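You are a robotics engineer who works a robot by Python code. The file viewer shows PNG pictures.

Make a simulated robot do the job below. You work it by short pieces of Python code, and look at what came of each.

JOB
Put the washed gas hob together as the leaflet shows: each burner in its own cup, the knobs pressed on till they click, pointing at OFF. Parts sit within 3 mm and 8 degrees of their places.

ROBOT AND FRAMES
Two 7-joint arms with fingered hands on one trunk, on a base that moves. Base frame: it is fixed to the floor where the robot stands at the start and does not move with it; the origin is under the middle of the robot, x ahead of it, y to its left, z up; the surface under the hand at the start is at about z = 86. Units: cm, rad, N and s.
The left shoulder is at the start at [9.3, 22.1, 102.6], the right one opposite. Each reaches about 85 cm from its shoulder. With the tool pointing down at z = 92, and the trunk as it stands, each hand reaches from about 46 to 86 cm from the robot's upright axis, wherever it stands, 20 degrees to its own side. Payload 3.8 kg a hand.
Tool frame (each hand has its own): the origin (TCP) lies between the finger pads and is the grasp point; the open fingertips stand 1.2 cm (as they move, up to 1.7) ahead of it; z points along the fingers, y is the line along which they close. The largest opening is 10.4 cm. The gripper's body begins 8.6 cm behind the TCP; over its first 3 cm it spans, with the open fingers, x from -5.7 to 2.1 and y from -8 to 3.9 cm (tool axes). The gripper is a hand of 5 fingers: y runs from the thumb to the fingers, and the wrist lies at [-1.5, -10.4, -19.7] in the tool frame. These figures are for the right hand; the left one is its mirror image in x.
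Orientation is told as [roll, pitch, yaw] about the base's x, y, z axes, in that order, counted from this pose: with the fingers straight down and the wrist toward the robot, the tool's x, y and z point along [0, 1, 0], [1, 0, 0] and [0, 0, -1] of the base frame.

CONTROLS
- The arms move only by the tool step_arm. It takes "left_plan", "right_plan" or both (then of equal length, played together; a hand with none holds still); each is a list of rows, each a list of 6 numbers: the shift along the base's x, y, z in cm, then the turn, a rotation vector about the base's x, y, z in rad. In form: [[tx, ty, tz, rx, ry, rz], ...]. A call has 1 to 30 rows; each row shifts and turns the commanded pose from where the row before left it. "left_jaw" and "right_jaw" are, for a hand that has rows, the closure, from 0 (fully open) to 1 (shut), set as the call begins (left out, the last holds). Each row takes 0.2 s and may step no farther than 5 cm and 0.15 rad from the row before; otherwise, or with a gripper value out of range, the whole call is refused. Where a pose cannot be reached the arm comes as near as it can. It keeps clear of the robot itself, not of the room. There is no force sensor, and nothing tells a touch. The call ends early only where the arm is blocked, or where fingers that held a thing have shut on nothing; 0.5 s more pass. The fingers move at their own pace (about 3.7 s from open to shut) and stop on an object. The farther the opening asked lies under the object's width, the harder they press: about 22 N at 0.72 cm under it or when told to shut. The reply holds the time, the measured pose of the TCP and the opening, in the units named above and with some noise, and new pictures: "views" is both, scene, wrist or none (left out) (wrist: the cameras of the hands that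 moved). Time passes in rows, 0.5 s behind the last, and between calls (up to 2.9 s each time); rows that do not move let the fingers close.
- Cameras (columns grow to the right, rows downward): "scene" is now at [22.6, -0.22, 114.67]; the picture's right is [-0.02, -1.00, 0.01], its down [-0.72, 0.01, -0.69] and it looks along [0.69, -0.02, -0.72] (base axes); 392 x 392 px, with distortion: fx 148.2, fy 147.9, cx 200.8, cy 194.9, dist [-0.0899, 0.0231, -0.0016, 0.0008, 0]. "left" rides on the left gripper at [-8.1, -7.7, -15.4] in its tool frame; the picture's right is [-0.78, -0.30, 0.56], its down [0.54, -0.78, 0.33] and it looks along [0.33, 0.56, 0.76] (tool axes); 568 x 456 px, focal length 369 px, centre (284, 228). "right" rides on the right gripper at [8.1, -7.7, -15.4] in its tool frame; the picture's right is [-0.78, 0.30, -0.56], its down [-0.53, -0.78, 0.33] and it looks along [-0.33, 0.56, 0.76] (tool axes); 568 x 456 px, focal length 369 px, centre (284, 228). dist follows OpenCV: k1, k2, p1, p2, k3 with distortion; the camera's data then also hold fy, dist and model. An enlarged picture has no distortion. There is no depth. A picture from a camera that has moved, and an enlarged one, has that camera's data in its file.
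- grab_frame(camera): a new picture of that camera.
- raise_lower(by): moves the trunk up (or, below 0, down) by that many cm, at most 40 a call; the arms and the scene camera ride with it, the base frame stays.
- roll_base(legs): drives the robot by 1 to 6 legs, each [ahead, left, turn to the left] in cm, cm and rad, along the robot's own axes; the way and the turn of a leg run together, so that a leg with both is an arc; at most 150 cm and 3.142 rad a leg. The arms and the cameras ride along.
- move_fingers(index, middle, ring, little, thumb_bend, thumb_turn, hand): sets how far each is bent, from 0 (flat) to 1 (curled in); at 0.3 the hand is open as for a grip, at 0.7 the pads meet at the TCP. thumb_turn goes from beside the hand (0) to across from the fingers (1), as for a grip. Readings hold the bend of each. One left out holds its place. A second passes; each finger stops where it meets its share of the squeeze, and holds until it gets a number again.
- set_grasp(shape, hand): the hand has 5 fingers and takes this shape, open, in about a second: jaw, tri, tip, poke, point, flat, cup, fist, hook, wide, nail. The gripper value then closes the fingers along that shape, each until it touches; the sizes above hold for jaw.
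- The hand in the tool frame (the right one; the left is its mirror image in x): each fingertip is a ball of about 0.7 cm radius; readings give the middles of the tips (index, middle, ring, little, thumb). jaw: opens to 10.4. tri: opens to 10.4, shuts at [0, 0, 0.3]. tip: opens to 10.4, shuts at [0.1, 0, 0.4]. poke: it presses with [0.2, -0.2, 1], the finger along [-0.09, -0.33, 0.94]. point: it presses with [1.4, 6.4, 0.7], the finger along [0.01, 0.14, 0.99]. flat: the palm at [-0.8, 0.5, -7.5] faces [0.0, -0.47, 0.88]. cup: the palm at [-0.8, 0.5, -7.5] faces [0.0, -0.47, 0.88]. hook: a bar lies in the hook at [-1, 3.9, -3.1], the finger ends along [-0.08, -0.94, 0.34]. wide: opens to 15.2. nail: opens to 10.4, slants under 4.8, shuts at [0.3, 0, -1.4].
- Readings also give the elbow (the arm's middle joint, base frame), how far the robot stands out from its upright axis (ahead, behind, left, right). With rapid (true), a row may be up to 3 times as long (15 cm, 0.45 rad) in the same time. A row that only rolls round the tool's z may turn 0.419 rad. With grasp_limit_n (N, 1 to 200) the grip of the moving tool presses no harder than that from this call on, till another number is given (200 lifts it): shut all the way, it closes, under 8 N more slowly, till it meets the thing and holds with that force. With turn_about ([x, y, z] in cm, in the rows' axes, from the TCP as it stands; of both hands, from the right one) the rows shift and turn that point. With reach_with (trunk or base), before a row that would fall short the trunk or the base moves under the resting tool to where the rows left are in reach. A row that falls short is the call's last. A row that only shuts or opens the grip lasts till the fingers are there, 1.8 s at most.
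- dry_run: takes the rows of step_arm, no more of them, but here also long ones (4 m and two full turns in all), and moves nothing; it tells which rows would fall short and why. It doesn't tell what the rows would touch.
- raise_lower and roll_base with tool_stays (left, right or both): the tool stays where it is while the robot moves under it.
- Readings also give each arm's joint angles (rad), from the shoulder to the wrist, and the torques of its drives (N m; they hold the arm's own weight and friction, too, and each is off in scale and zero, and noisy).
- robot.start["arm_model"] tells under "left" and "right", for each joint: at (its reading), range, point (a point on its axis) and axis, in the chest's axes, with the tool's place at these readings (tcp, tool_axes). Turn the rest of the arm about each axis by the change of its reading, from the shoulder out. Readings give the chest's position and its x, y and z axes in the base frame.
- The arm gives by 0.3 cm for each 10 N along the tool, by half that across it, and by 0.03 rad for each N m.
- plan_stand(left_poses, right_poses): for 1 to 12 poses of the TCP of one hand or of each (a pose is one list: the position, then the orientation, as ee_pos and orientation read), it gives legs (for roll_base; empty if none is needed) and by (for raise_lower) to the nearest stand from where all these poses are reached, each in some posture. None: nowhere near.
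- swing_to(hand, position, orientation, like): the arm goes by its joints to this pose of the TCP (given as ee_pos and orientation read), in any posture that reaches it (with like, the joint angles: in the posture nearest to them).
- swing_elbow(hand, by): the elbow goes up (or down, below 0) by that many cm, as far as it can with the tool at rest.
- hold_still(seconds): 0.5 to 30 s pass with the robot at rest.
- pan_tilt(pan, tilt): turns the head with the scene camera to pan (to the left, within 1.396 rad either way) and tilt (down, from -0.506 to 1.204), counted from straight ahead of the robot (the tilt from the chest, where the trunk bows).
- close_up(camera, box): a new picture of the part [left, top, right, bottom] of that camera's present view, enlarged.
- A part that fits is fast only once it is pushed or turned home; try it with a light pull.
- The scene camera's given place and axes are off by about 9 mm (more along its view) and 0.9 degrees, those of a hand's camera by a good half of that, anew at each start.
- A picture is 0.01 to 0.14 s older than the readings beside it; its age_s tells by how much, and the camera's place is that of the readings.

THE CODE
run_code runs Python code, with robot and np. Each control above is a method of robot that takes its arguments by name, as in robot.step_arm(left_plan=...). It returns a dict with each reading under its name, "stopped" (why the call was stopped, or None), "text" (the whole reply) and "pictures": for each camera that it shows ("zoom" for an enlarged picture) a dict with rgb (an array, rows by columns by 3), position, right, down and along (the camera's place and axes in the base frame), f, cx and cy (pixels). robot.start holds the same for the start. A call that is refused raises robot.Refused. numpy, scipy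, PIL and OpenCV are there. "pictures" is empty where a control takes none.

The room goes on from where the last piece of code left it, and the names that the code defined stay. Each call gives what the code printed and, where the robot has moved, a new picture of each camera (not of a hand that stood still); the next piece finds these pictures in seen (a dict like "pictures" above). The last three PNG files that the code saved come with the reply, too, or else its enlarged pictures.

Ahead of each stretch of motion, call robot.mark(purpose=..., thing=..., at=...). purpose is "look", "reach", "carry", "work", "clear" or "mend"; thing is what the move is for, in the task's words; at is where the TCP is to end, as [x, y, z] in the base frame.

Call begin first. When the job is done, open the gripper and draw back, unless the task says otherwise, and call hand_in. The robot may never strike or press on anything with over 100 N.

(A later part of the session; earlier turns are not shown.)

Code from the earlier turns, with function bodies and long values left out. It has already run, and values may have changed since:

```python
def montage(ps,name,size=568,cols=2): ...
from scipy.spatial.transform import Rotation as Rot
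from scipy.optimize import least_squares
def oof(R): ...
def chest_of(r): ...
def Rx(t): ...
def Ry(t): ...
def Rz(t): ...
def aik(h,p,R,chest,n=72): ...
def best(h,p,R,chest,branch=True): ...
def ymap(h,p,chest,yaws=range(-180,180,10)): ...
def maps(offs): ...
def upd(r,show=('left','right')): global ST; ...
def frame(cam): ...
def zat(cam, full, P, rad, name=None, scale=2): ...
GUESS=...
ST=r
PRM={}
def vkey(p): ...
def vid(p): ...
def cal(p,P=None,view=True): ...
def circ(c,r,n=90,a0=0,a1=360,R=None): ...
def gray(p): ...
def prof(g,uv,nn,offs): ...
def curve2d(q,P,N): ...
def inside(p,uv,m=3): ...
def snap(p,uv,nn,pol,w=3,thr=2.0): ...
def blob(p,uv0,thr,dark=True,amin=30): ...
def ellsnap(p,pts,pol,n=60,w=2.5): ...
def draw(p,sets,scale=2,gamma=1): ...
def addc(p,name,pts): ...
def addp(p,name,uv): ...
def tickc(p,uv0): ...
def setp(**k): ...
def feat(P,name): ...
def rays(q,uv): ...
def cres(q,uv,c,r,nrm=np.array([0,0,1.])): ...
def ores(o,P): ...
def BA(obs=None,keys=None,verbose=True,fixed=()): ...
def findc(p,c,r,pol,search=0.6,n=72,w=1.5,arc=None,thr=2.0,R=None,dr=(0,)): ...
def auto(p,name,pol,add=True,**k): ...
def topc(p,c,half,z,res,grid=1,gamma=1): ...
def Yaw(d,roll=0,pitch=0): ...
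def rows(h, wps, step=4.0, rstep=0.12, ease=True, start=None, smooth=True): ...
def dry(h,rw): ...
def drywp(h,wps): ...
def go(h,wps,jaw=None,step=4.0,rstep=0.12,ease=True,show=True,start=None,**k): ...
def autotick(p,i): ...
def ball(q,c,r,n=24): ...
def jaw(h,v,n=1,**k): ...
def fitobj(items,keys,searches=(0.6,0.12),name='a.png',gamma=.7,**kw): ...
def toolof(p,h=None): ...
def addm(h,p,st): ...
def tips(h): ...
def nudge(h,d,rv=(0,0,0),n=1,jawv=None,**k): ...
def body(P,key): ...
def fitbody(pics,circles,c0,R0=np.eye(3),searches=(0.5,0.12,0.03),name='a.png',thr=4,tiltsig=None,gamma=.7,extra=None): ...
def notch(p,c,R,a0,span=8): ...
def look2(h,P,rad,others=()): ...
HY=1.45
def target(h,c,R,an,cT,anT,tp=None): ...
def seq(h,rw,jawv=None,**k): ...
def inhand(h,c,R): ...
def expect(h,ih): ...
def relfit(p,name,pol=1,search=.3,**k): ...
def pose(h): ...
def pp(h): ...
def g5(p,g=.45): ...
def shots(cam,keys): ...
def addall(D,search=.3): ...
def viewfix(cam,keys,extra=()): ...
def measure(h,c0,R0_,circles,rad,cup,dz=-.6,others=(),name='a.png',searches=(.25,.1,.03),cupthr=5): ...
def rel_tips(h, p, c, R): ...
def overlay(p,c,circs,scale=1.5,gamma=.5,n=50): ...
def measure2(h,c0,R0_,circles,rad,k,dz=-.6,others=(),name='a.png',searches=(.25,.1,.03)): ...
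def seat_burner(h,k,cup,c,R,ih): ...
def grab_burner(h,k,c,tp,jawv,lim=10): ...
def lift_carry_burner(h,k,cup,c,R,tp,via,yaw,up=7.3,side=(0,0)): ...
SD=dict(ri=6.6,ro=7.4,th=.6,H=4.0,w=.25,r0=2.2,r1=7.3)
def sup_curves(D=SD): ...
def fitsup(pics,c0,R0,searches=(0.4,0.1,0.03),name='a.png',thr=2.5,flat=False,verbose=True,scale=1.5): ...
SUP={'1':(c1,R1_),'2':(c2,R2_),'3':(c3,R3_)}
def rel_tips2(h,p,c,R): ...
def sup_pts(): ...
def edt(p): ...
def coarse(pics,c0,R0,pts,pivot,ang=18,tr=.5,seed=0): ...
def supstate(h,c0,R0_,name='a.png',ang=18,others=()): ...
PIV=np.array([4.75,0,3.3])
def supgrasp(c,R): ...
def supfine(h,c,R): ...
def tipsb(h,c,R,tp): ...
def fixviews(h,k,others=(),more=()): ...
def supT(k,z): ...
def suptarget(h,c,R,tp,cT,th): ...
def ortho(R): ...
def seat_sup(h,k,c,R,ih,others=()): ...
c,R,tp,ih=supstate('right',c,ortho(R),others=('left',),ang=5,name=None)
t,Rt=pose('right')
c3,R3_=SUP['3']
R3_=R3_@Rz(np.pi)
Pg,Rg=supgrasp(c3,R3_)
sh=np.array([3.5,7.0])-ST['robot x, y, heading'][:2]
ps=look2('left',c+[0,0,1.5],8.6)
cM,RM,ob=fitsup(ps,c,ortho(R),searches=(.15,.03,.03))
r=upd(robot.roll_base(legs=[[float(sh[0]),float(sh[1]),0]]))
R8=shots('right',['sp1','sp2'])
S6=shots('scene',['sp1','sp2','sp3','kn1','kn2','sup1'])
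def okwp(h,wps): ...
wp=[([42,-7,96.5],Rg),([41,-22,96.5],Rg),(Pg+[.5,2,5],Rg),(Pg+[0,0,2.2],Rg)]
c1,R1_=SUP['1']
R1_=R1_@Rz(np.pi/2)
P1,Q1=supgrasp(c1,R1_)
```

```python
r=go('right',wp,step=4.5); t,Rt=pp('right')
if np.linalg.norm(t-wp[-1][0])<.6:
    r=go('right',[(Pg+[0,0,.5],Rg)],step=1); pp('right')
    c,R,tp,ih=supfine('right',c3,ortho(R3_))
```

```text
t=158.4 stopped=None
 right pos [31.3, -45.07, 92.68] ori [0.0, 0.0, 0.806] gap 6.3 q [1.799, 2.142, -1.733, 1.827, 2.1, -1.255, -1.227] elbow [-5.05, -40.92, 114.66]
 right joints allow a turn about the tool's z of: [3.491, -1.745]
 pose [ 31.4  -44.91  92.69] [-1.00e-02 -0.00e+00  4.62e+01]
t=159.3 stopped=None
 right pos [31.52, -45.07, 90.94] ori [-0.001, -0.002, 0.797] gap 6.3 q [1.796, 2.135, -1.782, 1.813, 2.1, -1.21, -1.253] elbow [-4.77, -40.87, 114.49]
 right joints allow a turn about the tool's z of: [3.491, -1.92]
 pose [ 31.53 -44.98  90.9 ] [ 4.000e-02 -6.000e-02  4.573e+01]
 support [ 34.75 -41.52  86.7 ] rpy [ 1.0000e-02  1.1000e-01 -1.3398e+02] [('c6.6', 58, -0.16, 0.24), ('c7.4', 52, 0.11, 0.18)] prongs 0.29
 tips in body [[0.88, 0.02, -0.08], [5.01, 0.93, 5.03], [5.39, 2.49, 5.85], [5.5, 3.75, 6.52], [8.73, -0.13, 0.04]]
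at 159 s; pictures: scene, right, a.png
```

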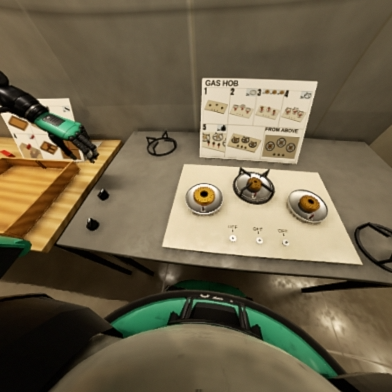

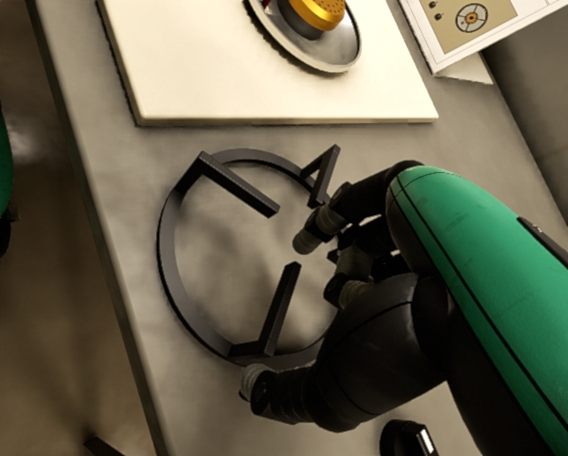

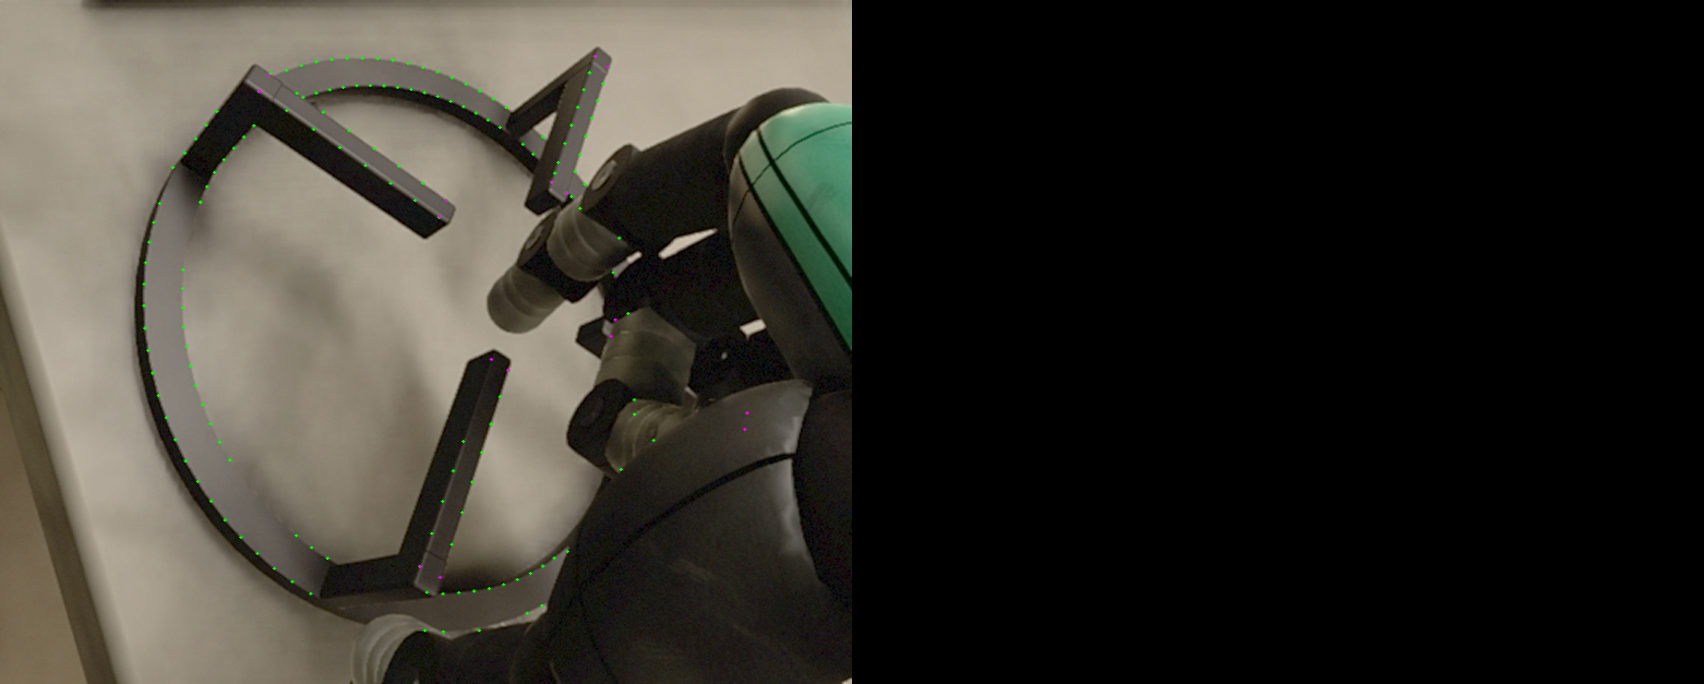

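```python
def supstate(h,c0,R0_,name='a.png',ang=18,others=(),only=False):
    ps=look2(h,c0+[0,0,1.5],8.6,others)
    if only: ps=ps[:1]
    c,R=coarse(ps,c0,ortho(R0_),sup_pts(),PIV,ang)
    c,R,ob=fitsup(ps,c,R,searches=(.1,.03,.03),name=name); tp=rel_tips2(h,ps[0],c+SD['H']*R[:,2],R); tp=(tp[0],ortho(tp[1]))
    print(' ring bottom lowest z',round(circ(c-.8*R[:,2],7.39,R=R)[0][:,2].min(),2),'tilt',round(np.degrees(np.arccos(min(1,R[2,2]))),1))
    return c,R,tp,(tp[1].T@(c-tp[0]),tp[1].T@R)
def grab_sup(h,c,R,tp,k):
    L=tipsb(h,c,R,tp); d=R@[4.8-(L[0,0]+L[4,0])/2,-(L[0,1]+L[4,1])/2,-.66-L[0,2]]; seq(h,[d*.5,d*.5])
    c,R,tp,ih=supfine(h,c,R); L=tipsb(h,c,R,tp)
    if not(abs(L[0,1])<.17 and abs(L[4,1])<.2 and -.8<L[0,2]<-.5):
        d=R@[0,-(L[0,1]+L[4,1])/2,-.66-L[0,2]]; seq(h,[d]); c,R,tp,ih=supfine(h,c,R); L=tipsb(h,c,R,tp)
    if not(abs(L[0,1])<.2 and abs(L[4,1])<.22 and -.85<L[0,2]<-.45): print('NOT ALIGNED'); return False,c,R,tp,ih
    seq(h,[[0]*3]*3,jawv=0.655,grasp_limit_n=16)
    c,R,tp,ih=supstate(h,c,R,ang=6,only=True)
    if R[2,2]<.995: return False,c,R,tp,ih
    robot.mark(purpose='carry',thing='pan support',at=[float(PRM['cup'+k][0]-3.3),float(PRM['cup'+k][1]+(3.3 if h=='left' else -3.3)),91.7])
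    seq(h,[[0,0,.4],[0,0,.8],[0,0,.8],[0,0,.5]])
    c0,R0_=expect(h,ih); c,R,tp,ih=supstate(h,c0,R0_,only=True,ang=10)
    return R[2,2]>np.cos(np.radians(4.5)) and np.linalg.norm(c-c0)<.6,c,R,tp,ih
def carry_sup(h,k,c,R,tp,ih,th,via,others=()):
    tT,RT=suptarget(h,c,R,tp,np.r_[PRM['tr'+k],PRM['ztr'][0]+.8+.6],th); print(tT,np.degrees(oof(RT)))
    wp=via+[([tT[0],tT[1],96.6],RT),(tT+[0,0,1.6],RT),(tT,RT)]
    if not okwp(h,wp+[(tT-[0,0,2],RT)]): return c,R,ih
    go(h,wp,step=2.5,rstep=.1); pp(h)
    fixviews(h,k,others=others)
    c0,R0_=expect(h,ih); c,R,tp,ih=supstate(h,c0,R0_,others=others,ang=10); print(c[:2]-PRM['tr'+k],c[:2]-PRM['cup'+k])
    return c,R,ih
if okwp('right',[([32,-44,96.6],None),([42.5,-24.8,96.6],None),([42.5,-24.8,91.6],None)]):
    ok,c,R,tp,ih=grab_sup('right',c,R,tp,'R')
    if ok: c,R,ih=carry_sup('right','R',c,R,tp,ih,-135+HY,[([32.5,-43.5,96.6],None)])
```

```text
t=160.2 stopped=None
 right pos [31.68, -45.32, 90.35] ori [-0.001, -0.002, 0.797] gap 6.3 q [1.796, 2.128, -1.798, 1.801, 2.101, -1.197, -1.267] elbow [-4.69, -41.23, 114.56]
 right joints allow a turn about the tool's z of: [3.491, -2.269]
 pose [ 31.69 -45.28  90.39] [-0.06 -0.09 45.73]
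 support [ 34.81 -41.7   86.83] rpy [ 6.0000e-02  0.0000e+00 -1.3397e+02] [('c6.6', 48, -0.12, 0.15), ('c7.4', 52, 0.08, 0.16)] prongs 0.3
 tips in body [[0.92, 0.2, -0.64], [5.05, 1.09, 4.47], [5.42, 2.65, 5.3], [5.54, 3.9, 5.97], [8.77, 0.04, -0.51]]
t=160.7 stopped=None
 right pos [31.43, -45.2, 90.28] ori [-0.002, -0.002, 0.797] gap 6.3 q [1.796, 2.131, -1.799, 1.806, 2.101, -1.194, -1.267] elbow [-4.93, -40.73, 114.39]
 right joints allow a turn about the tool's z of: [3.491, -2.269]
 pose [ 31.5  -45.21  90.32] [-0.14 -0.05 45.65]
 support [ 34.77 -41.77  86.84] rpy [-6.000e-02 -0.000e+00 -1.341e+02] [('c6.6', 51, -0.16, 0.21), ('c7.4', 49, 0.05, 0.17)] prongs 0.28
 tips in body [[0.92, 0.09, -0.71], [5.05, 0.98, 4.4], [5.43, 2.54, 5.23], [5.54, 3.79, 5.9], [8.77, -0.07, -0.58]]
t=162.4 stopped=None
 right pos [31.44, -45.21, 90.27] ori [-0.001, 0.0, 0.797] gap 4.5 q [1.796, 2.129, -1.799, 1.806, 2.101, -1.194, -1.267] elbow [-4.93, -40.73, 114.39]
 right joints allow a turn about the tool's z of: [3.491, -2.269]
 pose [ 31.51 -45.22  90.31] [-1.000e-01  3.000e-02  4.564e+01]
 coarse [ 0.02 -0.01  0.01] [ 0.2 -0.1  0. ] 0.311
 support [ 34.78 -41.8   86.85] rpy [  -0.16    0.   -134.12] [('c6.6', 51, -0.17, 0.22), ('c7.4', 47, 0.12, 0.18)] prongs 0.31
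 tips in body [[1.78, 0.06, -0.84], [5.07, 1.0, 5.27], [5.43, 2.53, 6.0], [5.39, 3.79, 6.61], [7.87, 0.13, -0.69]]
 ring bottom lowest z 86.03 tilt 0.2
t=163.5 stopped=None
 right pos [31.39, -45.24, 92.87] ori [0.001, 0.005, 0.797] gap 4.49 q [1.785, 2.14, -1.723, 1.822, 2.103, -1.25, -1.223] elbow [-5.23, -41.02, 114.73]
 right joints allow a turn about the tool's z of: [3.491, -1.745]
 pose [ 31.46 -45.2   92.97] [3.000e-02 2.500e-01 4.567e+01]
 coarse [ 0.11  0.04 -0.03] [ 1.3 -1.3  0.3] 0.314
 support [ 34.72 -41.81  89.39] rpy [  -2.36    0.16 -133.83] [('c6.6', 53, -0.15, 0.17), ('c7.4', 48, 0.13, 0.19)] prongs 0.33
 tips in body [[1.78, 0.21, -0.61], [5.15, 1.12, 5.57], [5.46, 2.79, 6.05], [5.44, 4.05, 6.72], [7.8, 0.14, -0.72]]
 ring bottom lowest z 88.28 tilt 2.4
[ 42.65997093 -24.93834318  93.54911761] [ 1.52947199 -1.59459462 45.94851626]
t=166.7 stopped=None
 right pos [42.72, -24.86, 93.22] ori [0.028, -0.034, 0.8] gap 4.49 q [1.658, 1.773, -1.655, 2.157, 1.873, -0.869, -0.552] elbow [4.91, -43.75, 116.19]
 right joints allow a turn about the tool's z of: [2.793, -2.967]
 pose [ 42.71 -24.84  93.35] [ 1.58 -1.93 45.85]
v77 [-0.0126, 0.0043, 0.0007, -0.0006, 0.0007, -0.0007] +- 
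v79 [0.0347, 0.0168, 0.1285, -0.0003, -0.0003, 0.0002] +- 
median res 0.16 worst [('buR_t', 77, 0.33), ('buR_t', 79, 0.17), ('trR_rim', 79, 0.15), ('trR_rim', 77, 0.12)]
 coarse [ 0.07  0.05 -0.05] [-1.  -0.5 -1.1] 0.22
 support [ 45.98 -21.31  89.78] rpy [   0.56    0.86 -134.7 ] [('c6.6', 51, -0.03, 0.18), ('c7.4', 47, 0.02, 0.16), ('c6.6', 77, -0.06, 0.11), ('c7.4', 72, -0.03, 0.13)] prongs 0.37
 tips in body [[1.79, 0.2, -0.53], [5.2, 1.06, 5.65], [5.48, 2.73, 6.15], [5.44, 3.98, 6.84], [7.84, 0.08, -0.69]]
 ring bottom lowest z 88.85 tilt 1.0
[0.13222217 0.1175533 ] [0.2756827  0.02351922]
at 167 s; pictures: scene, right, a.png
```

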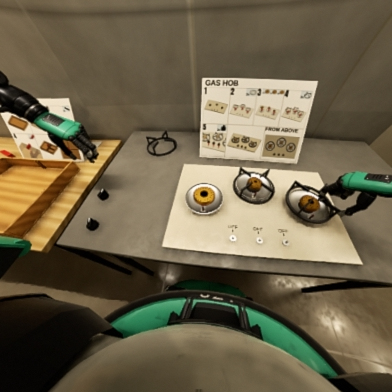

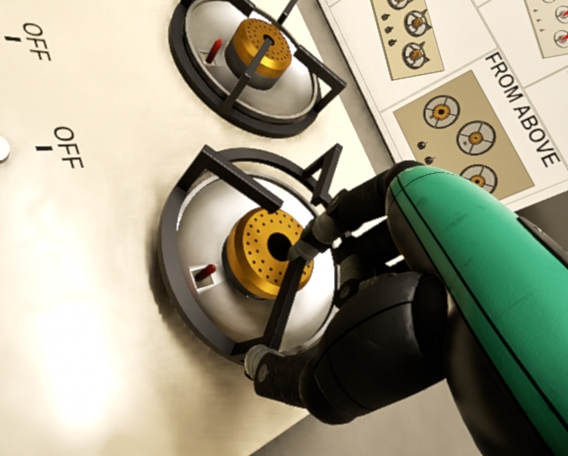

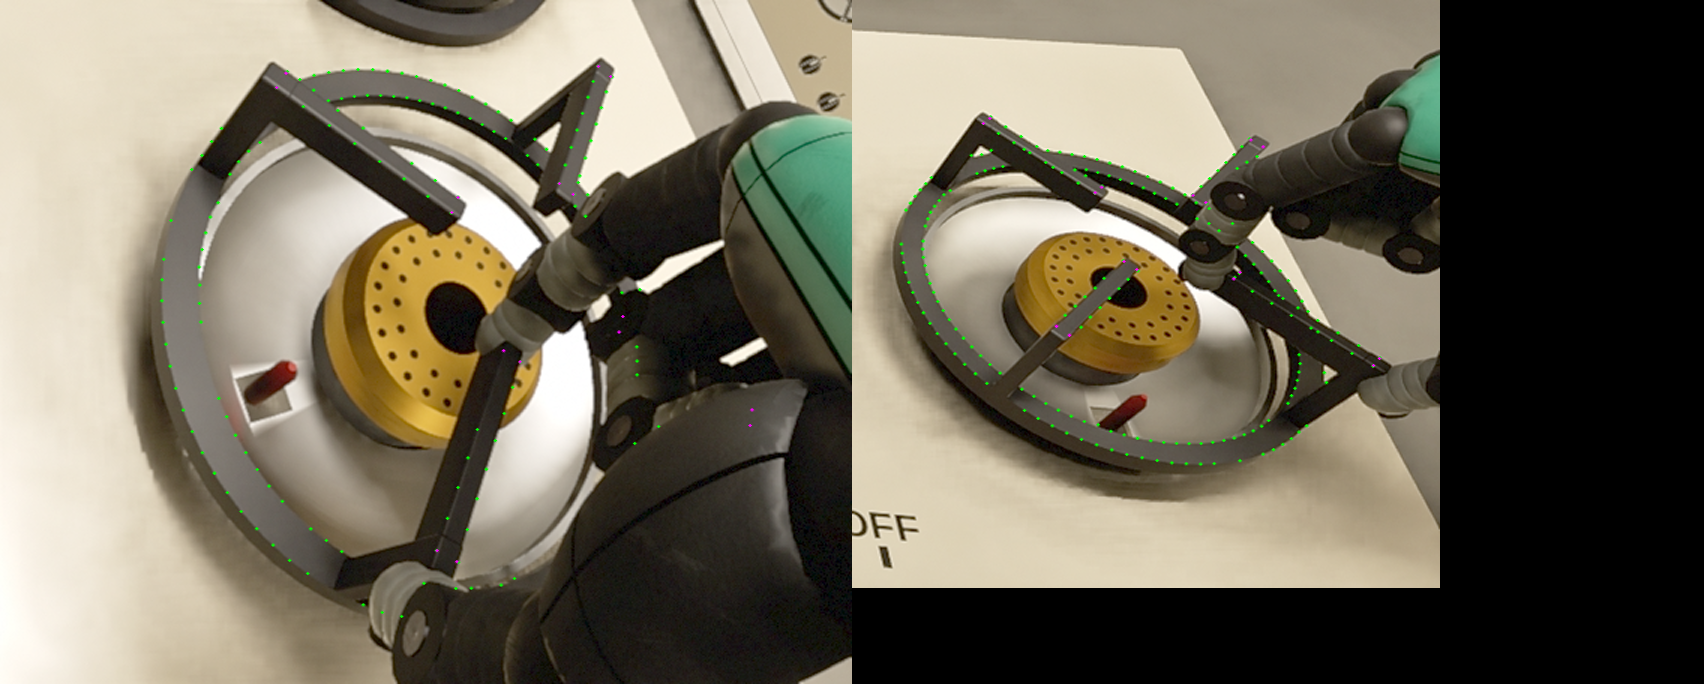

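```python
def seat_sup(h,k,c,R,ih,others=()):
    e=c[:2]-(0.7*PRM['tr'+k]+.3*PRM['cup'+k]); dz=PRM['ztr'][0]+.8-.5-c[2]
    seq(h,[[-e[0],-e[1],0],[0,0,dz*.4],[0,0,dz*.6]])
    fixviews(h,k,others=others); c0,R0_=expect(h,ih); c,R,tp,ih=supstate(h,c0,ortho(R0_),others=others,ang=8); print(c[:2]-PRM['tr'+k],c[:2]-PRM['cup'+k])
    if R[2,2]>np.cos(np.radians(1.8)) and np.linalg.norm(c[:2]-PRM['tr'+k])<.27:
        d=np.r_[.75*PRM['cup'+k]+.25*PRM['tr'+k],PRM['zhob'][0]+.8-.08]-c
        seq(h,[[d[0]*.8,d[1]*.8,d[2]*.4],[0,0,d[2]*.4],[0,0,d[2]*.2]])
        fixviews(h,k,others=others); c0,R0_=expect(h,ih); c,R,tp,ih=supstate(h,c0,ortho(R0_),others=others,ang=8); print(c[:2]-PRM['tr'+k],c[:2]-PRM['cup'+k])
    return c,R,ih
c,R,ih=seat_sup('right','R',c,R,ih)
```

```text
t=167.6 stopped=None
 right pos [42.65, -25.06, 92.54] ori [0.027, -0.035, 0.8] gap 4.49 q [1.644, 1.775, -1.667, 2.154, 1.871, -0.848, -0.569] elbow [4.99, -44.04, 116.39]
 right joints allow a turn about the tool's z of: [2.793, -2.967]
 pose [ 42.63 -25.06  92.65] [ 1.54 -1.99 45.85]
v77 [-0.0109, 0.0039, -0.0056, -0.0004, 0.0002, -0.0002] +- 
v80 [-0.0062, -0.0331, 0.1316, -0.0006, -0.0008, -0.0004] +- 
median res 0.185 worst [('trR_rim', 80, 0.29), ('buR_t', 80, 0.22), ('buR_t', 77, 0.15), ('trR_rim', 77, 0.11)]
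 coarse [ 0.07  0.05 -0.06] [ 0.2  0.1 -0.1] 0.218
 support [ 45.89 -21.49  89.02] rpy [   0.44    0.58 -134.79] [('c6.6', 52, 0.05, 0.26), ('c7.4', 48, 0.04, 0.16), ('c6.6', 74, 0.05, 0.21), ('c7.4', 73, 0.07, 0.13)] prongs 0.47
 tips in body [[1.8, 0.19, -0.5], [5.19, 1.09, 5.67], [5.47, 2.76, 6.17], [5.43, 4.01, 6.85], [7.85, 0.09, -0.65]]
 ring bottom lowest z 88.13 tilt 0.7
[ 0.05047037 -0.06013065] [ 0.19393091 -0.15416473]
t=168.5 stopped=None
 right pos [42.42, -25.01, 91.56] ori [0.027, -0.035, 0.8] gap 4.5 q [1.627, 1.773, -1.684, 2.152, 1.864, -0.82, -0.579] elbow [5.03, -44.03, 116.35]
 right joints allow a turn about the tool's z of: [2.793, -2.967]
 pose [ 42.53 -25.02  91.65] [ 1.5  -2.03 45.83]
v77 [-0.0087, 0.0034, -0.0064, -0.0003, 0.0002, -0.0001] +- 
v81 [-0.1191, -0.0052, 0.0083, -0.0014, -0.0023, -0.0006] +- 
median res 0.175 worst [('buR_t', 81, 0.23), ('trR_rim', 81, 0.2), ('buR_t', 77, 0.15), ('trR_rim', 77, 0.11)]
 coarse [ 0.06  0.02 -0.09] [-0.2 -0.4 -0.2] 0.236
 support [ 45.78 -21.47  87.92] rpy [   0.82    0.92 -134.81] [('c6.6', 46, -0.4, 0.44), ('c7.4', 47, 0.1, 0.5), ('c6.6', 68, 0.03, 0.26), ('c7.4', 52, 0.35, 0.47)] prongs 0.48
 tips in body [[1.83, 0.12, -0.41], [5.22, 0.96, 5.78], [5.5, 2.63, 6.29], [5.46, 3.87, 6.98], [7.88, 0.02, -0.55]]
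 ring bottom lowest z 86.96 tilt 1.2
[-0.06156555 -0.04564112] [ 0.08189499 -0.1396752 ]
at 168 s; pictures: scene, right, a.png
```

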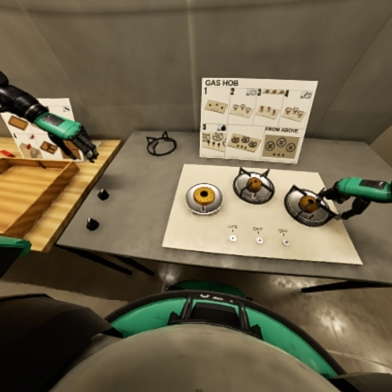

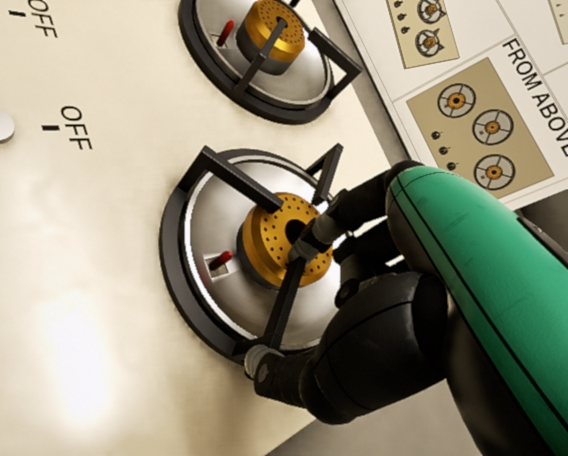

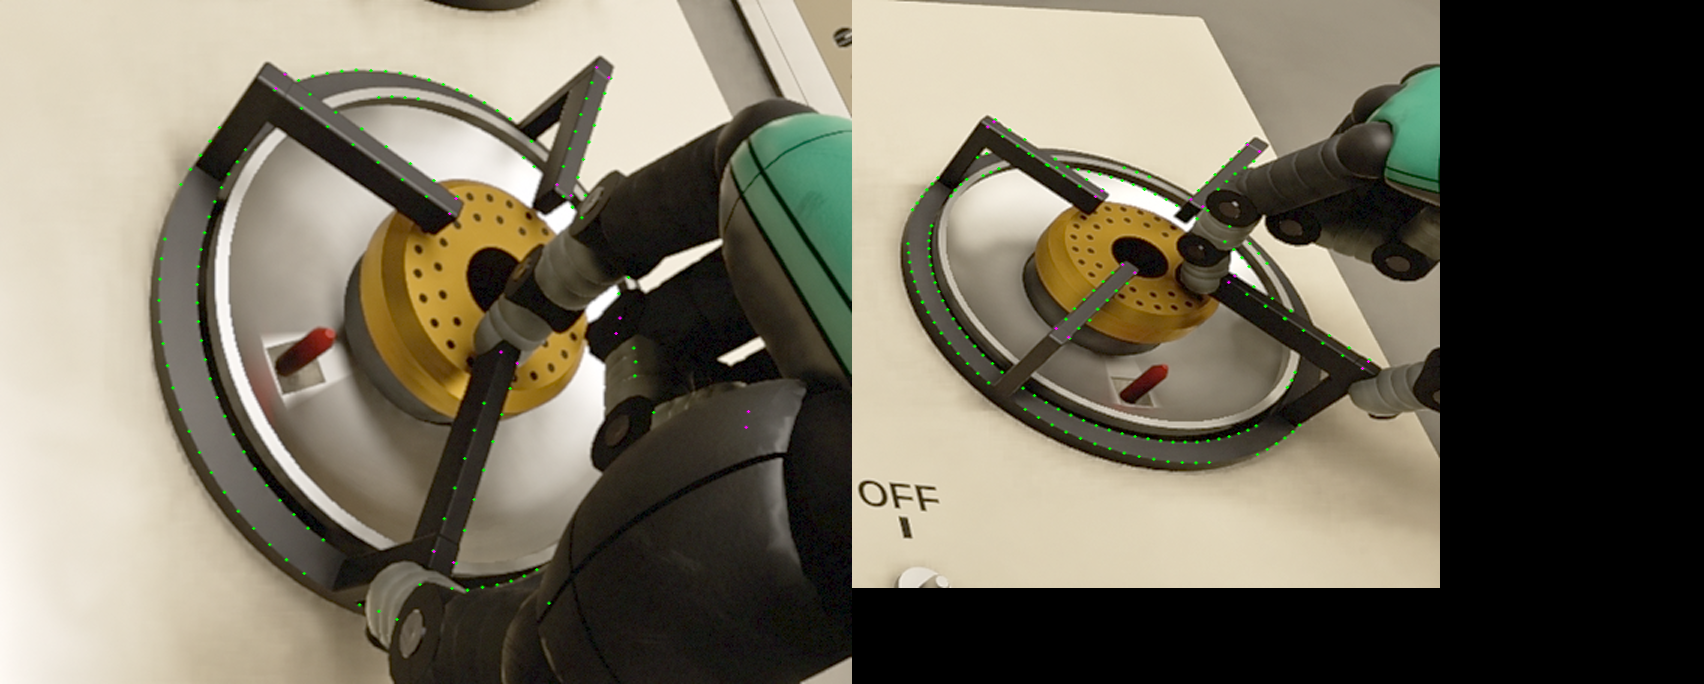

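```python
def supflat(ps,c,name=None):
    z=PRM['zhob'][0]; out=[]; vis=[]
    for p in ps:
        q=cal(p); x=np.array(c[:2],float)
        for s in(.15,.03):
            e1=findc(p,np.r_[x,z+.8],7.39,1,search=s,arc=(95,265),thr=6,w=2); e2=findc(p,np.r_[x,z],7.39,1,search=s,arc=(-70,70),thr=6,w=2)
            r=least_squares(lambda y: np.r_[cres(q,e1,np.r_[y,z+.8],7.39),cres(q,e2,np.r_[y,z],7.39)],x,loss='cauchy',f_scale=.5); x=r.x
        out.append(x); print('  ',p['cam'],np.round(x,2),len(e1),len(e2),round(float(np.median(np.abs(r.fun))),2)); vis.append(draw(p,[e1,e2],1.5,.7))
    if name: montage(vis,name)
    return np.mean(out,0)
ps=look2('right',c+[0,0,.5],8.2); x=supflat(ps,c,'a.png'); print(x-PRM['cupR'])
```

```text
right [ 45.77 -21.5 ] 30 57 0.22
   scene [ 45.76 -21.48] 43 72 0.2
[ 0.06893174 -0.15718187]
at 168 s; pictures: a.png
```

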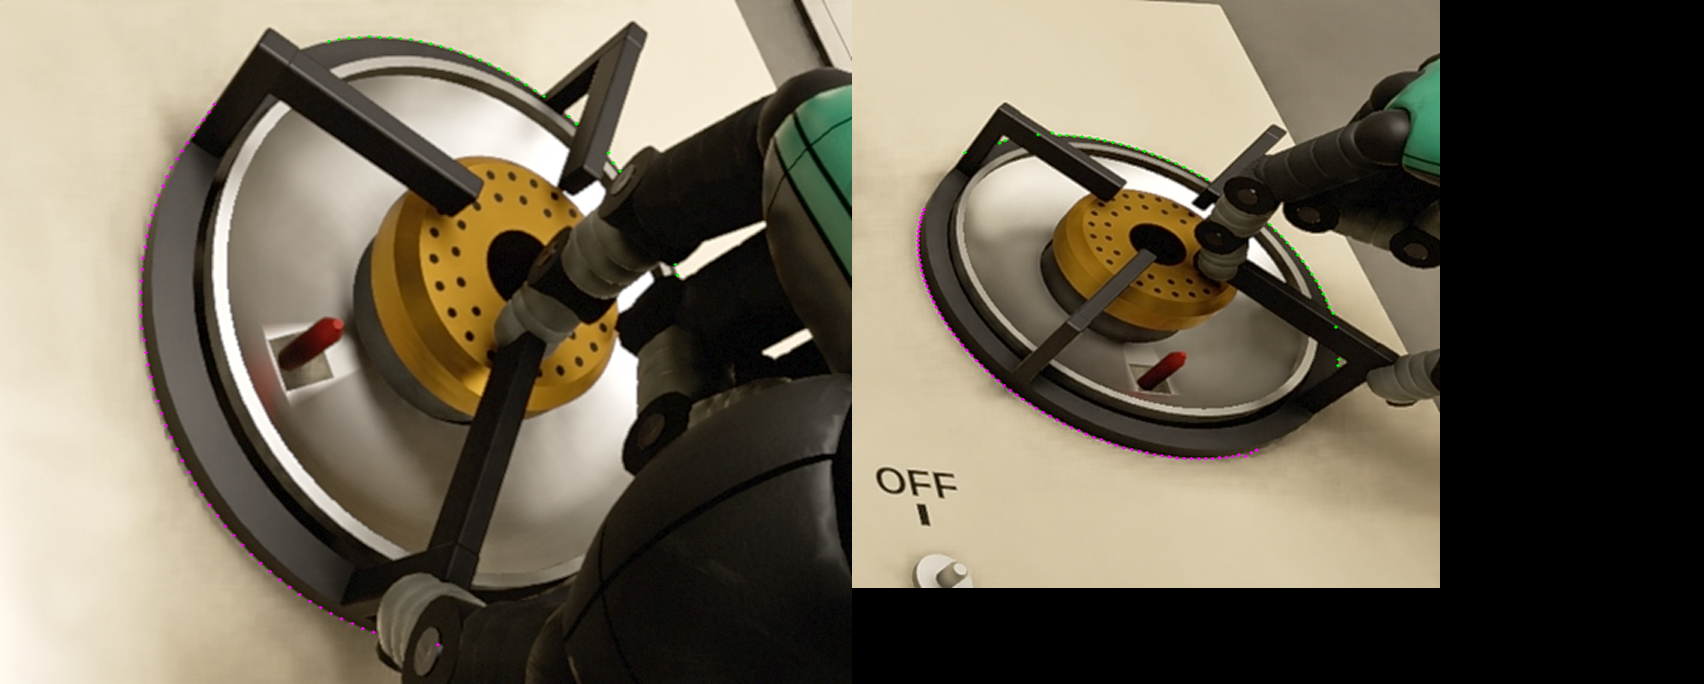

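```python
seq('right',[[-.06,.17,0.03]])
fixviews('right','R'); ps=look2('right',c+[0,0,.5],8.2); x=supflat(ps,c); print(x-PRM['cupR'])
robot.mark(purpose='clear',thing='pan support',at=[42.5,-24.9,96])
nudge('right',[0,0,0],n=3,jawv=0.39)
fixviews('right','R'); ps=look2('right',c+[0,0,.5],8.2); x=supflat(ps,c,'a.png'); print(x-PRM['cupR'])
t,Rt=pose('right')
# knob 3 options
K3=np.array([39.9,-57.3,0])
for y0,ys in((184,[(150,[42,-45]),(110,[38,-28]),(91.5,[32.5,-12.2])]),(4,[(-20,[44,-45]),(-60,[44,-28]),(-88.5,[32.5,-12.2])])):
    wp=[(t+[0,0,4.5],None),([42,-42,96],Yaw((46+y0)/2)),(K3+[0,0,94],Yaw(y0)),(K3+[0,0,88.3],None),(K3+[0,0,96],None)]+[(p+[96.],Yaw(y)) for y,p in ys]+[([32.5,-12.2,89.5],None)]
    print(y0,okwp('right',wp))
```

```text
t=169.0 stopped=None
 right pos [42.42, -24.89, 91.6] ori [0.027, -0.035, 0.8] gap 4.5 q [1.625, 1.773, -1.682, 2.159, 1.857, -0.817, -0.571] elbow [5.03, -44.03, 116.35]
 right joints allow a turn about the tool's z of: [2.793, -2.967]
 pose [ 42.46 -24.77  91.62] [ 1.52 -2.03 45.83]
v77 [-0.0019, 0.0027, 0.0003, -0.0004, 0.0003, -0.0001] +- 
v82 [0.0382, 0.0823, -0.0087, -0.0024, -0.0001, -0.0005] +- 
median res 0.2 worst [('buR_t', 82, 0.24), ('trR_rim', 82, 0.22), ('buR_t', 77, 0.18), ('trR_rim', 77, 0.08)]
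   right [ 45.73 -21.29] 30 56 0.28
   scene [ 45.72 -21.26] 42 72 0.15
[0.02617427 0.05471877]
t=170.9 stopped=None
 right pos [42.44, -24.88, 91.57] ori [0.027, -0.035, 0.8] gap 6.37 q [1.623, 1.772, -1.682, 2.157, 1.857, -0.817, -0.571] elbow [5.03, -44.03, 116.35]
 right joints allow a turn about the tool's z of: [2.793, -2.967]
 pose [ 42.48 -24.76  91.59] [ 1.52 -2.02 45.83]
v77 [-0.0007, 0.001, -0.0, -0.0004, 0.0002, -0.0001] +- 
v82 [0.032, 0.0799, -0.0038, -0.0021, -0.0, -0.0004] +- 
median res 0.22500000000000003 worst [('buR_t', 77, 0.29), ('trR_rim', 82, 0.28), ('buR_t', 82, 0.17), ('trR_rim', 77, 0.09)]
   right [ 45.73 -21.27] 28 60 0.29
   scene [ 45.72 -21.24] 44 72 0.15
[0.02489584 0.08064003]
right hand would fall short: row 3, 4, 5, 6 (row 3: joint 6, 7 at its end (1 is at the shoulder); short by 6.7 cm and 0.506 rad; another posture of the arm reaches the last pose; with reach_with the robot looks for a place from which the rows are in reach)
right fingertips at the last pose, as now bent (base frame): [[32.2, -8.4, 89.0], [33.2, -12.5, 94.1], [34.9, -12.8, 95.0], [36.1, -12.8, 95.7], [32.4, -16.2, 89.1]]
184 False
right hand would fall short: row 9 (row 9: joint 3, 7 at its end (1 is at the shoulder); short by 3.3 cm and 0.0 rad; another posture of the arm reaches the last pose; with reach_with the robot looks for a place from which the rows are in reach)
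right fingertips at the last pose, as now bent (base frame): [[32.4, -16.0, 89.0], [31.4, -12.0, 94.1], [29.8, -11.6, 95.0], [28.6, -11.7, 95.7], [32.2, -8.2, 89.1]]
4 False
at 171 s; pictures: scene, right, a.png
```

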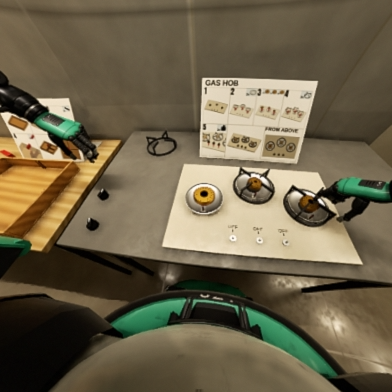

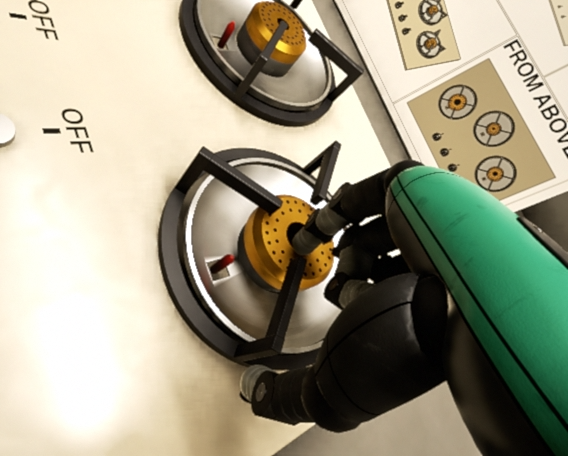

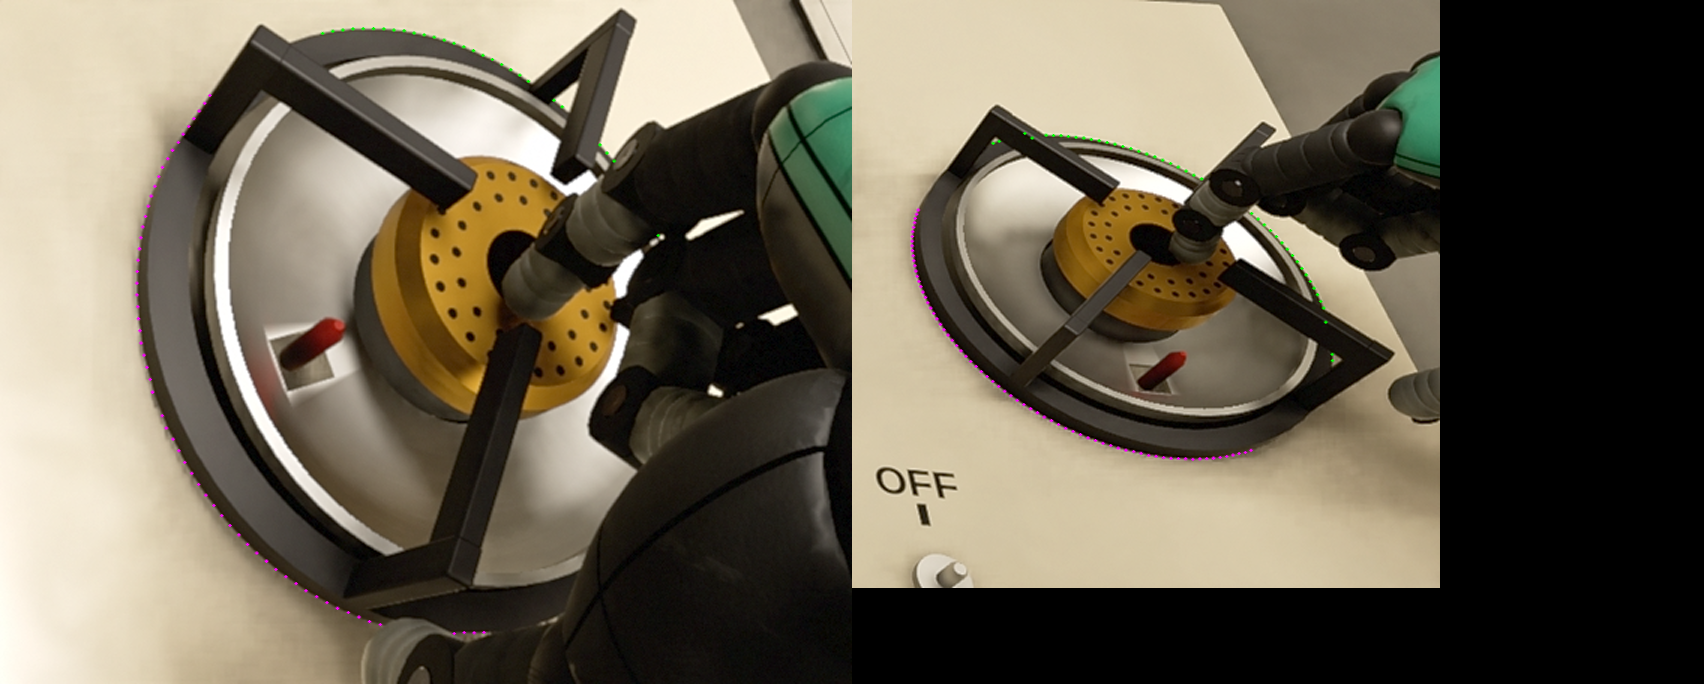

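```python
C0=chest_of(ST)
for p,y in(([39.9,-57.3,88.3],184),([39.9,-57.3,95],184),([32.5,-12.2,90],91.5),([32.5,-12.2,93],91.5)):
    b_=best('right',p,Yaw(y),C0); print(np.round(b_[0],2),round(b_[1],2),np.round(b_[2],1),round(b_[3],1))
tail=[(K3+[0,0,94],Yaw(184)),(K3+[0,0,88.3],None),(K3+[0,0,94],None),([36,-42,94],Yaw(150)),([35,-26,94],Yaw(120)),([32.5,-12.2,93.5],Yaw(91.5)),([32.5,-12.2,89.5],None)]
for mid in([([43,-30,97],Yaw(120)),([42,-40,96],Yaw(175))],[([48,-35,97],Yaw(110)),([45,-48,96],Yaw(160))],[([40,-30,97],Yaw(120)),([36,-40,96],Yaw(184))]):
    print(okwp('right',[(t+[0,0,4.5],None)]+mid+tail))
```

```text
[ 1.69  0.34  1.89  0.84 -2.38 -1.58  1.99] 0.43 [ 34.6 -27.  115.2] 59.0
[ 1.82  0.31  1.83  0.9  -2.46 -1.64  1.93] 0.36 [ 34.8 -26.3 119. ] 58.5
[-0.56  1.5   0.46  2.4   1.88 -1.04 -0.97] 0.12 [  9.6 -43.9 114. ] 28.3
[-0.78  1.5   0.78  2.42  1.95 -1.1  -0.94] 0.1 [  9.3 -44.  114.7] 27.7
right hand would fall short: row 4, 5, 6, 7 (row 4: joint 6, 7 at its end (1 is at the shoulder); short by 14.4 cm and 0.14 rad; another posture of the arm reaches the last pose; with reach_with the robot looks for a place from which the rows are in reach)
right fingertips at the last pose, as now bent (base frame): [[32.2, -8.4, 89.0], [33.2, -12.5, 94.1], [34.9, -12.8, 95.0], [36.1, -12.8, 95.7], [32.4, -16.2, 89.1]]
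False
right hand would fall short: row 3, 4, 5, 6, 7 (row 3: joint 6, 7 at its end (1 is at the shoulder); short by 0.7 cm and 0.052 rad; another posture of the arm reaches the last pose; with reach_with the robot looks for a place from which the rows are in reach)
right fingertips at the last pose, as now bent (base frame): [[32.2, -8.4, 89.0], [33.2, -12.5, 94.1], [34.9, -12.8, 95.0], [36.1, -12.8, 95.7], [32.4, -16.2, 89.1]]
False
right hand would fall short: row 3, 4, 5, 6, 7 (row 3: joint 3, 6 at its end (1 is at the shoulder); short by 2.1 cm and 0.209 rad; another posture of the arm reaches the last pose; with reach_with the robot looks for a place from which the rows are in reach)
right fingertips at the last pose, as now bent (base frame): [[32.2, -8.4, 89.0], [33.2, -12.5, 94.1], [34.9, -12.8, 95.0], [36.1, -12.8, 95.7], [32.4, -16.2, 89.1]]
False
at 171 s; pictures: scene
```

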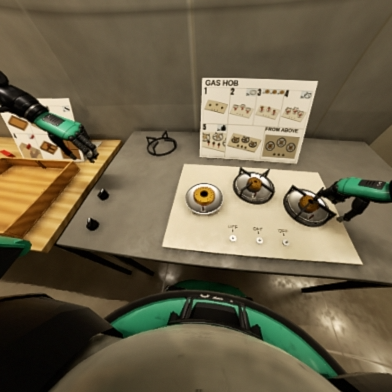

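```python
B0=np.array(ST['robot x, y, heading'][:2])
LOC=[('k1','left',[42.1,50.8,88.3]),('k1+','left',[42.1,50.8,94]),('k2','left',[30.7,48.2,88.3]),('sp1','left',[32.1,2.8,90.5]),('sp2','left',[32.3,-4.7,90.5]),('k3','right',[39.9,-57.3,88.3]),('mid','right',[34,-35,94]),('sp3','right',[32.5,-12.2,89.5]),('sp3+','right',[32.5,-12.2,93])]
maps([[x-B0[0],y-B0[1],0] for x,y in((-5,7.7),(-10,7.7),(-13,12))])
for x,y in((3.3,7.7),(-5,7.7),(-10,7.7),(-13,12),(-10,14)):
    b_=best('right',[32.5,-12.2,90],Yaw(-88.5),(C0[0]+[x-B0[0],y-B0[1],0],C0[1]))
    if b_: print(x,y,np.round(b_[0],2),round(b_[1],2),np.round(b_[2],1),round(b_[3],1))
```

```text
[np.float64(-8.34), np.float64(0.040000000000000036), 0][np.float64(-13.34), np.float64(0.040000000000000036), 0][np.float64(-16.34), np.float64(4.34), 0] 
l k1    322222344|567898776|555445544|333221112   .......23|456889988|776666654|433322232   ........4|567899998|777776554|43332222.
l k1+   221112234|456788766|554444433|322111112   0......23|456789987|766666544|332221221   .......23|456789988|777675544|33222121.
l k2    122223445|556554332|111000111|11110.001   122233445|667765543|322222233|222210001   222334456|678765443|322223333|32210.001
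l sp1   455678765|543322222|334433210|000122334   345567887|665444444|455433321|100011223   123455677|887666666|554332211|00......0
l sp2   234456677|665544445|433211100|..0000012   123345667|777666665|443221100|........0   ...023345|556655544|322100...|.........
r k3    ...465555|678889999|99875....|.........   .....4655|678999999|986......|.........   ........5|789999876|.........|.........
r mid   110000111|112111112|233456655|443222322   211011112|223333333|445677766|543321222   232111222|334555555|667898765|432211112
r sp3   4333210..|012100...|...001223|445566544   333210.00|123322111|111223345|667655443   32110.001|233332222|222344567|776554433
r sp3+  3323210.0|011100...|...001123|345565543   332210.01|123321110|011122345|566654433   22110.012|233332222|222334566|766544332
-5 7.7 [ 2.39  0.4  -2.48  2.17  1.74 -1.42  2.95] 0.05 [ 22.3 -24.3 132.2] 34.3
-10 7.7 [ 2.    0.63 -2.1   1.99  1.47 -1.78  2.84] 0.17 [ 19.  -29.8 122.5] 38.9
-13 12 [ 2.06  0.7  -2.19  1.92  1.43 -1.71  2.69] 0.3 [ 14.7 -27.2 123.3] 40.6
-10 14 [ 2.14  0.78 -2.28  2.05  1.42 -1.69  2.73] 0.27 [ 15.7 -27.2 124.3] 37.3
at 171 s; pictures: none, as the robot has not moved
```

```python
wp=[(t+[0,0,4.5],None),([46,-33,96.5],Yaw(35)),([53.2,-59.6,95],Yaw(4))]
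if okwp('right',wp):
    robot.mark(purpose='clear',thing='pan support',at=[53.2,-59.6,95])
    r=go('right',wp,step=4.5); pp('right')
robot.mark(purpose='reach',thing='pan support',at=P1.round(1).tolist())
r=upd(robot.set_grasp(shape='tip',hand='left'),('left',))
wp=[(P1+[-1,.5,5],Q1),(P1+[0,0,2.2],Q1)]
if okwp('left',wp+[(P1,Q1)]):
    r=go('left',wp,jaw=0.39); t,Rt=pp('left')
    if np.linalg.norm(t-wp[-1][0])<.6:
        r=go('left',[(P1+[0,0,.5],Q1)],step=1); pp('left'); print(r['left_fingertips'])
        c,R,tp,ih=supfine('left',c1,ortho(R1_))
```

```text
t=173.6 stopped=None
 right pos [52.79, -59.38, 94.99] ori [0.005, 0.005, 0.073] gap 6.37 q [1.625, 1.414, -1.548, 0.897, 1.997, -1.016, -0.712] elbow [15.59, -43.32, 115.94]
 right joints allow a turn about the tool's z of: [2.269, -0.349]
 pose [ 52.81 -59.35  94.95] [0.28 0.32 4.22]
t=174.5 stopped=None
 left pos [47.68, 53.53, 100.09] ori [0.005, 0.003, -1.57] gap 9.75 q [1.197, 1.3, -0.822, 1.251, 2.021, -1.81, -1.541] elbow [17.62, 57.21, 113.29]
t=178.7 stopped=None
 left pos [70.02, 37.96, 92.66] ori [-0.003, 0.002, -0.125] gap 6.41 q [1.297, 0.829, -1.054, 1.271, 1.101, -1.065, 0.258] elbow [28.24, 49.34, 109.38]
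 left joints allow a turn about the tool's z of: [0.873, -1.745]
 pose [70.08 38.07 92.71] [-0.15  0.1  -7.1 ]
t=180.4 stopped=None
 left pos [69.77, 38.04, 90.98] ori [-0.003, 0.0, -0.125] gap 6.41 q [1.262, 0.836, -1.056, 1.276, 1.089, -1.03, 0.262] elbow [27.88, 49.46, 108.5]
 left joints allow a turn about the tool's z of: [0.873, -1.745]
 pose [69.81 38.1  90.93] [-0.16 -0.01 -7.17]
[[-0.03, 3.77, 0.33], [0.84, -0.32, -4.72], [2.49, -0.64, -5.42], [3.54, -0.83, -6.06], [-0.02, -4.0, 0.24]]
 support [74.59 37.58 86.77] rpy [-3.100e-01  3.000e-02  1.727e+02] [('c6.6', 59, -0.06, 0.14), ('c7.4', 51, 0.03, 0.18)] prongs 0.54
 tips in body [[1.0, 0.08, -0.06], [5.1, -0.77, 4.99], [5.42, -2.41, 5.69], [5.61, -3.46, 6.34], [8.77, 0.09, 0.03]]
at 180 s; pictures: scene, right, left, a.png
```

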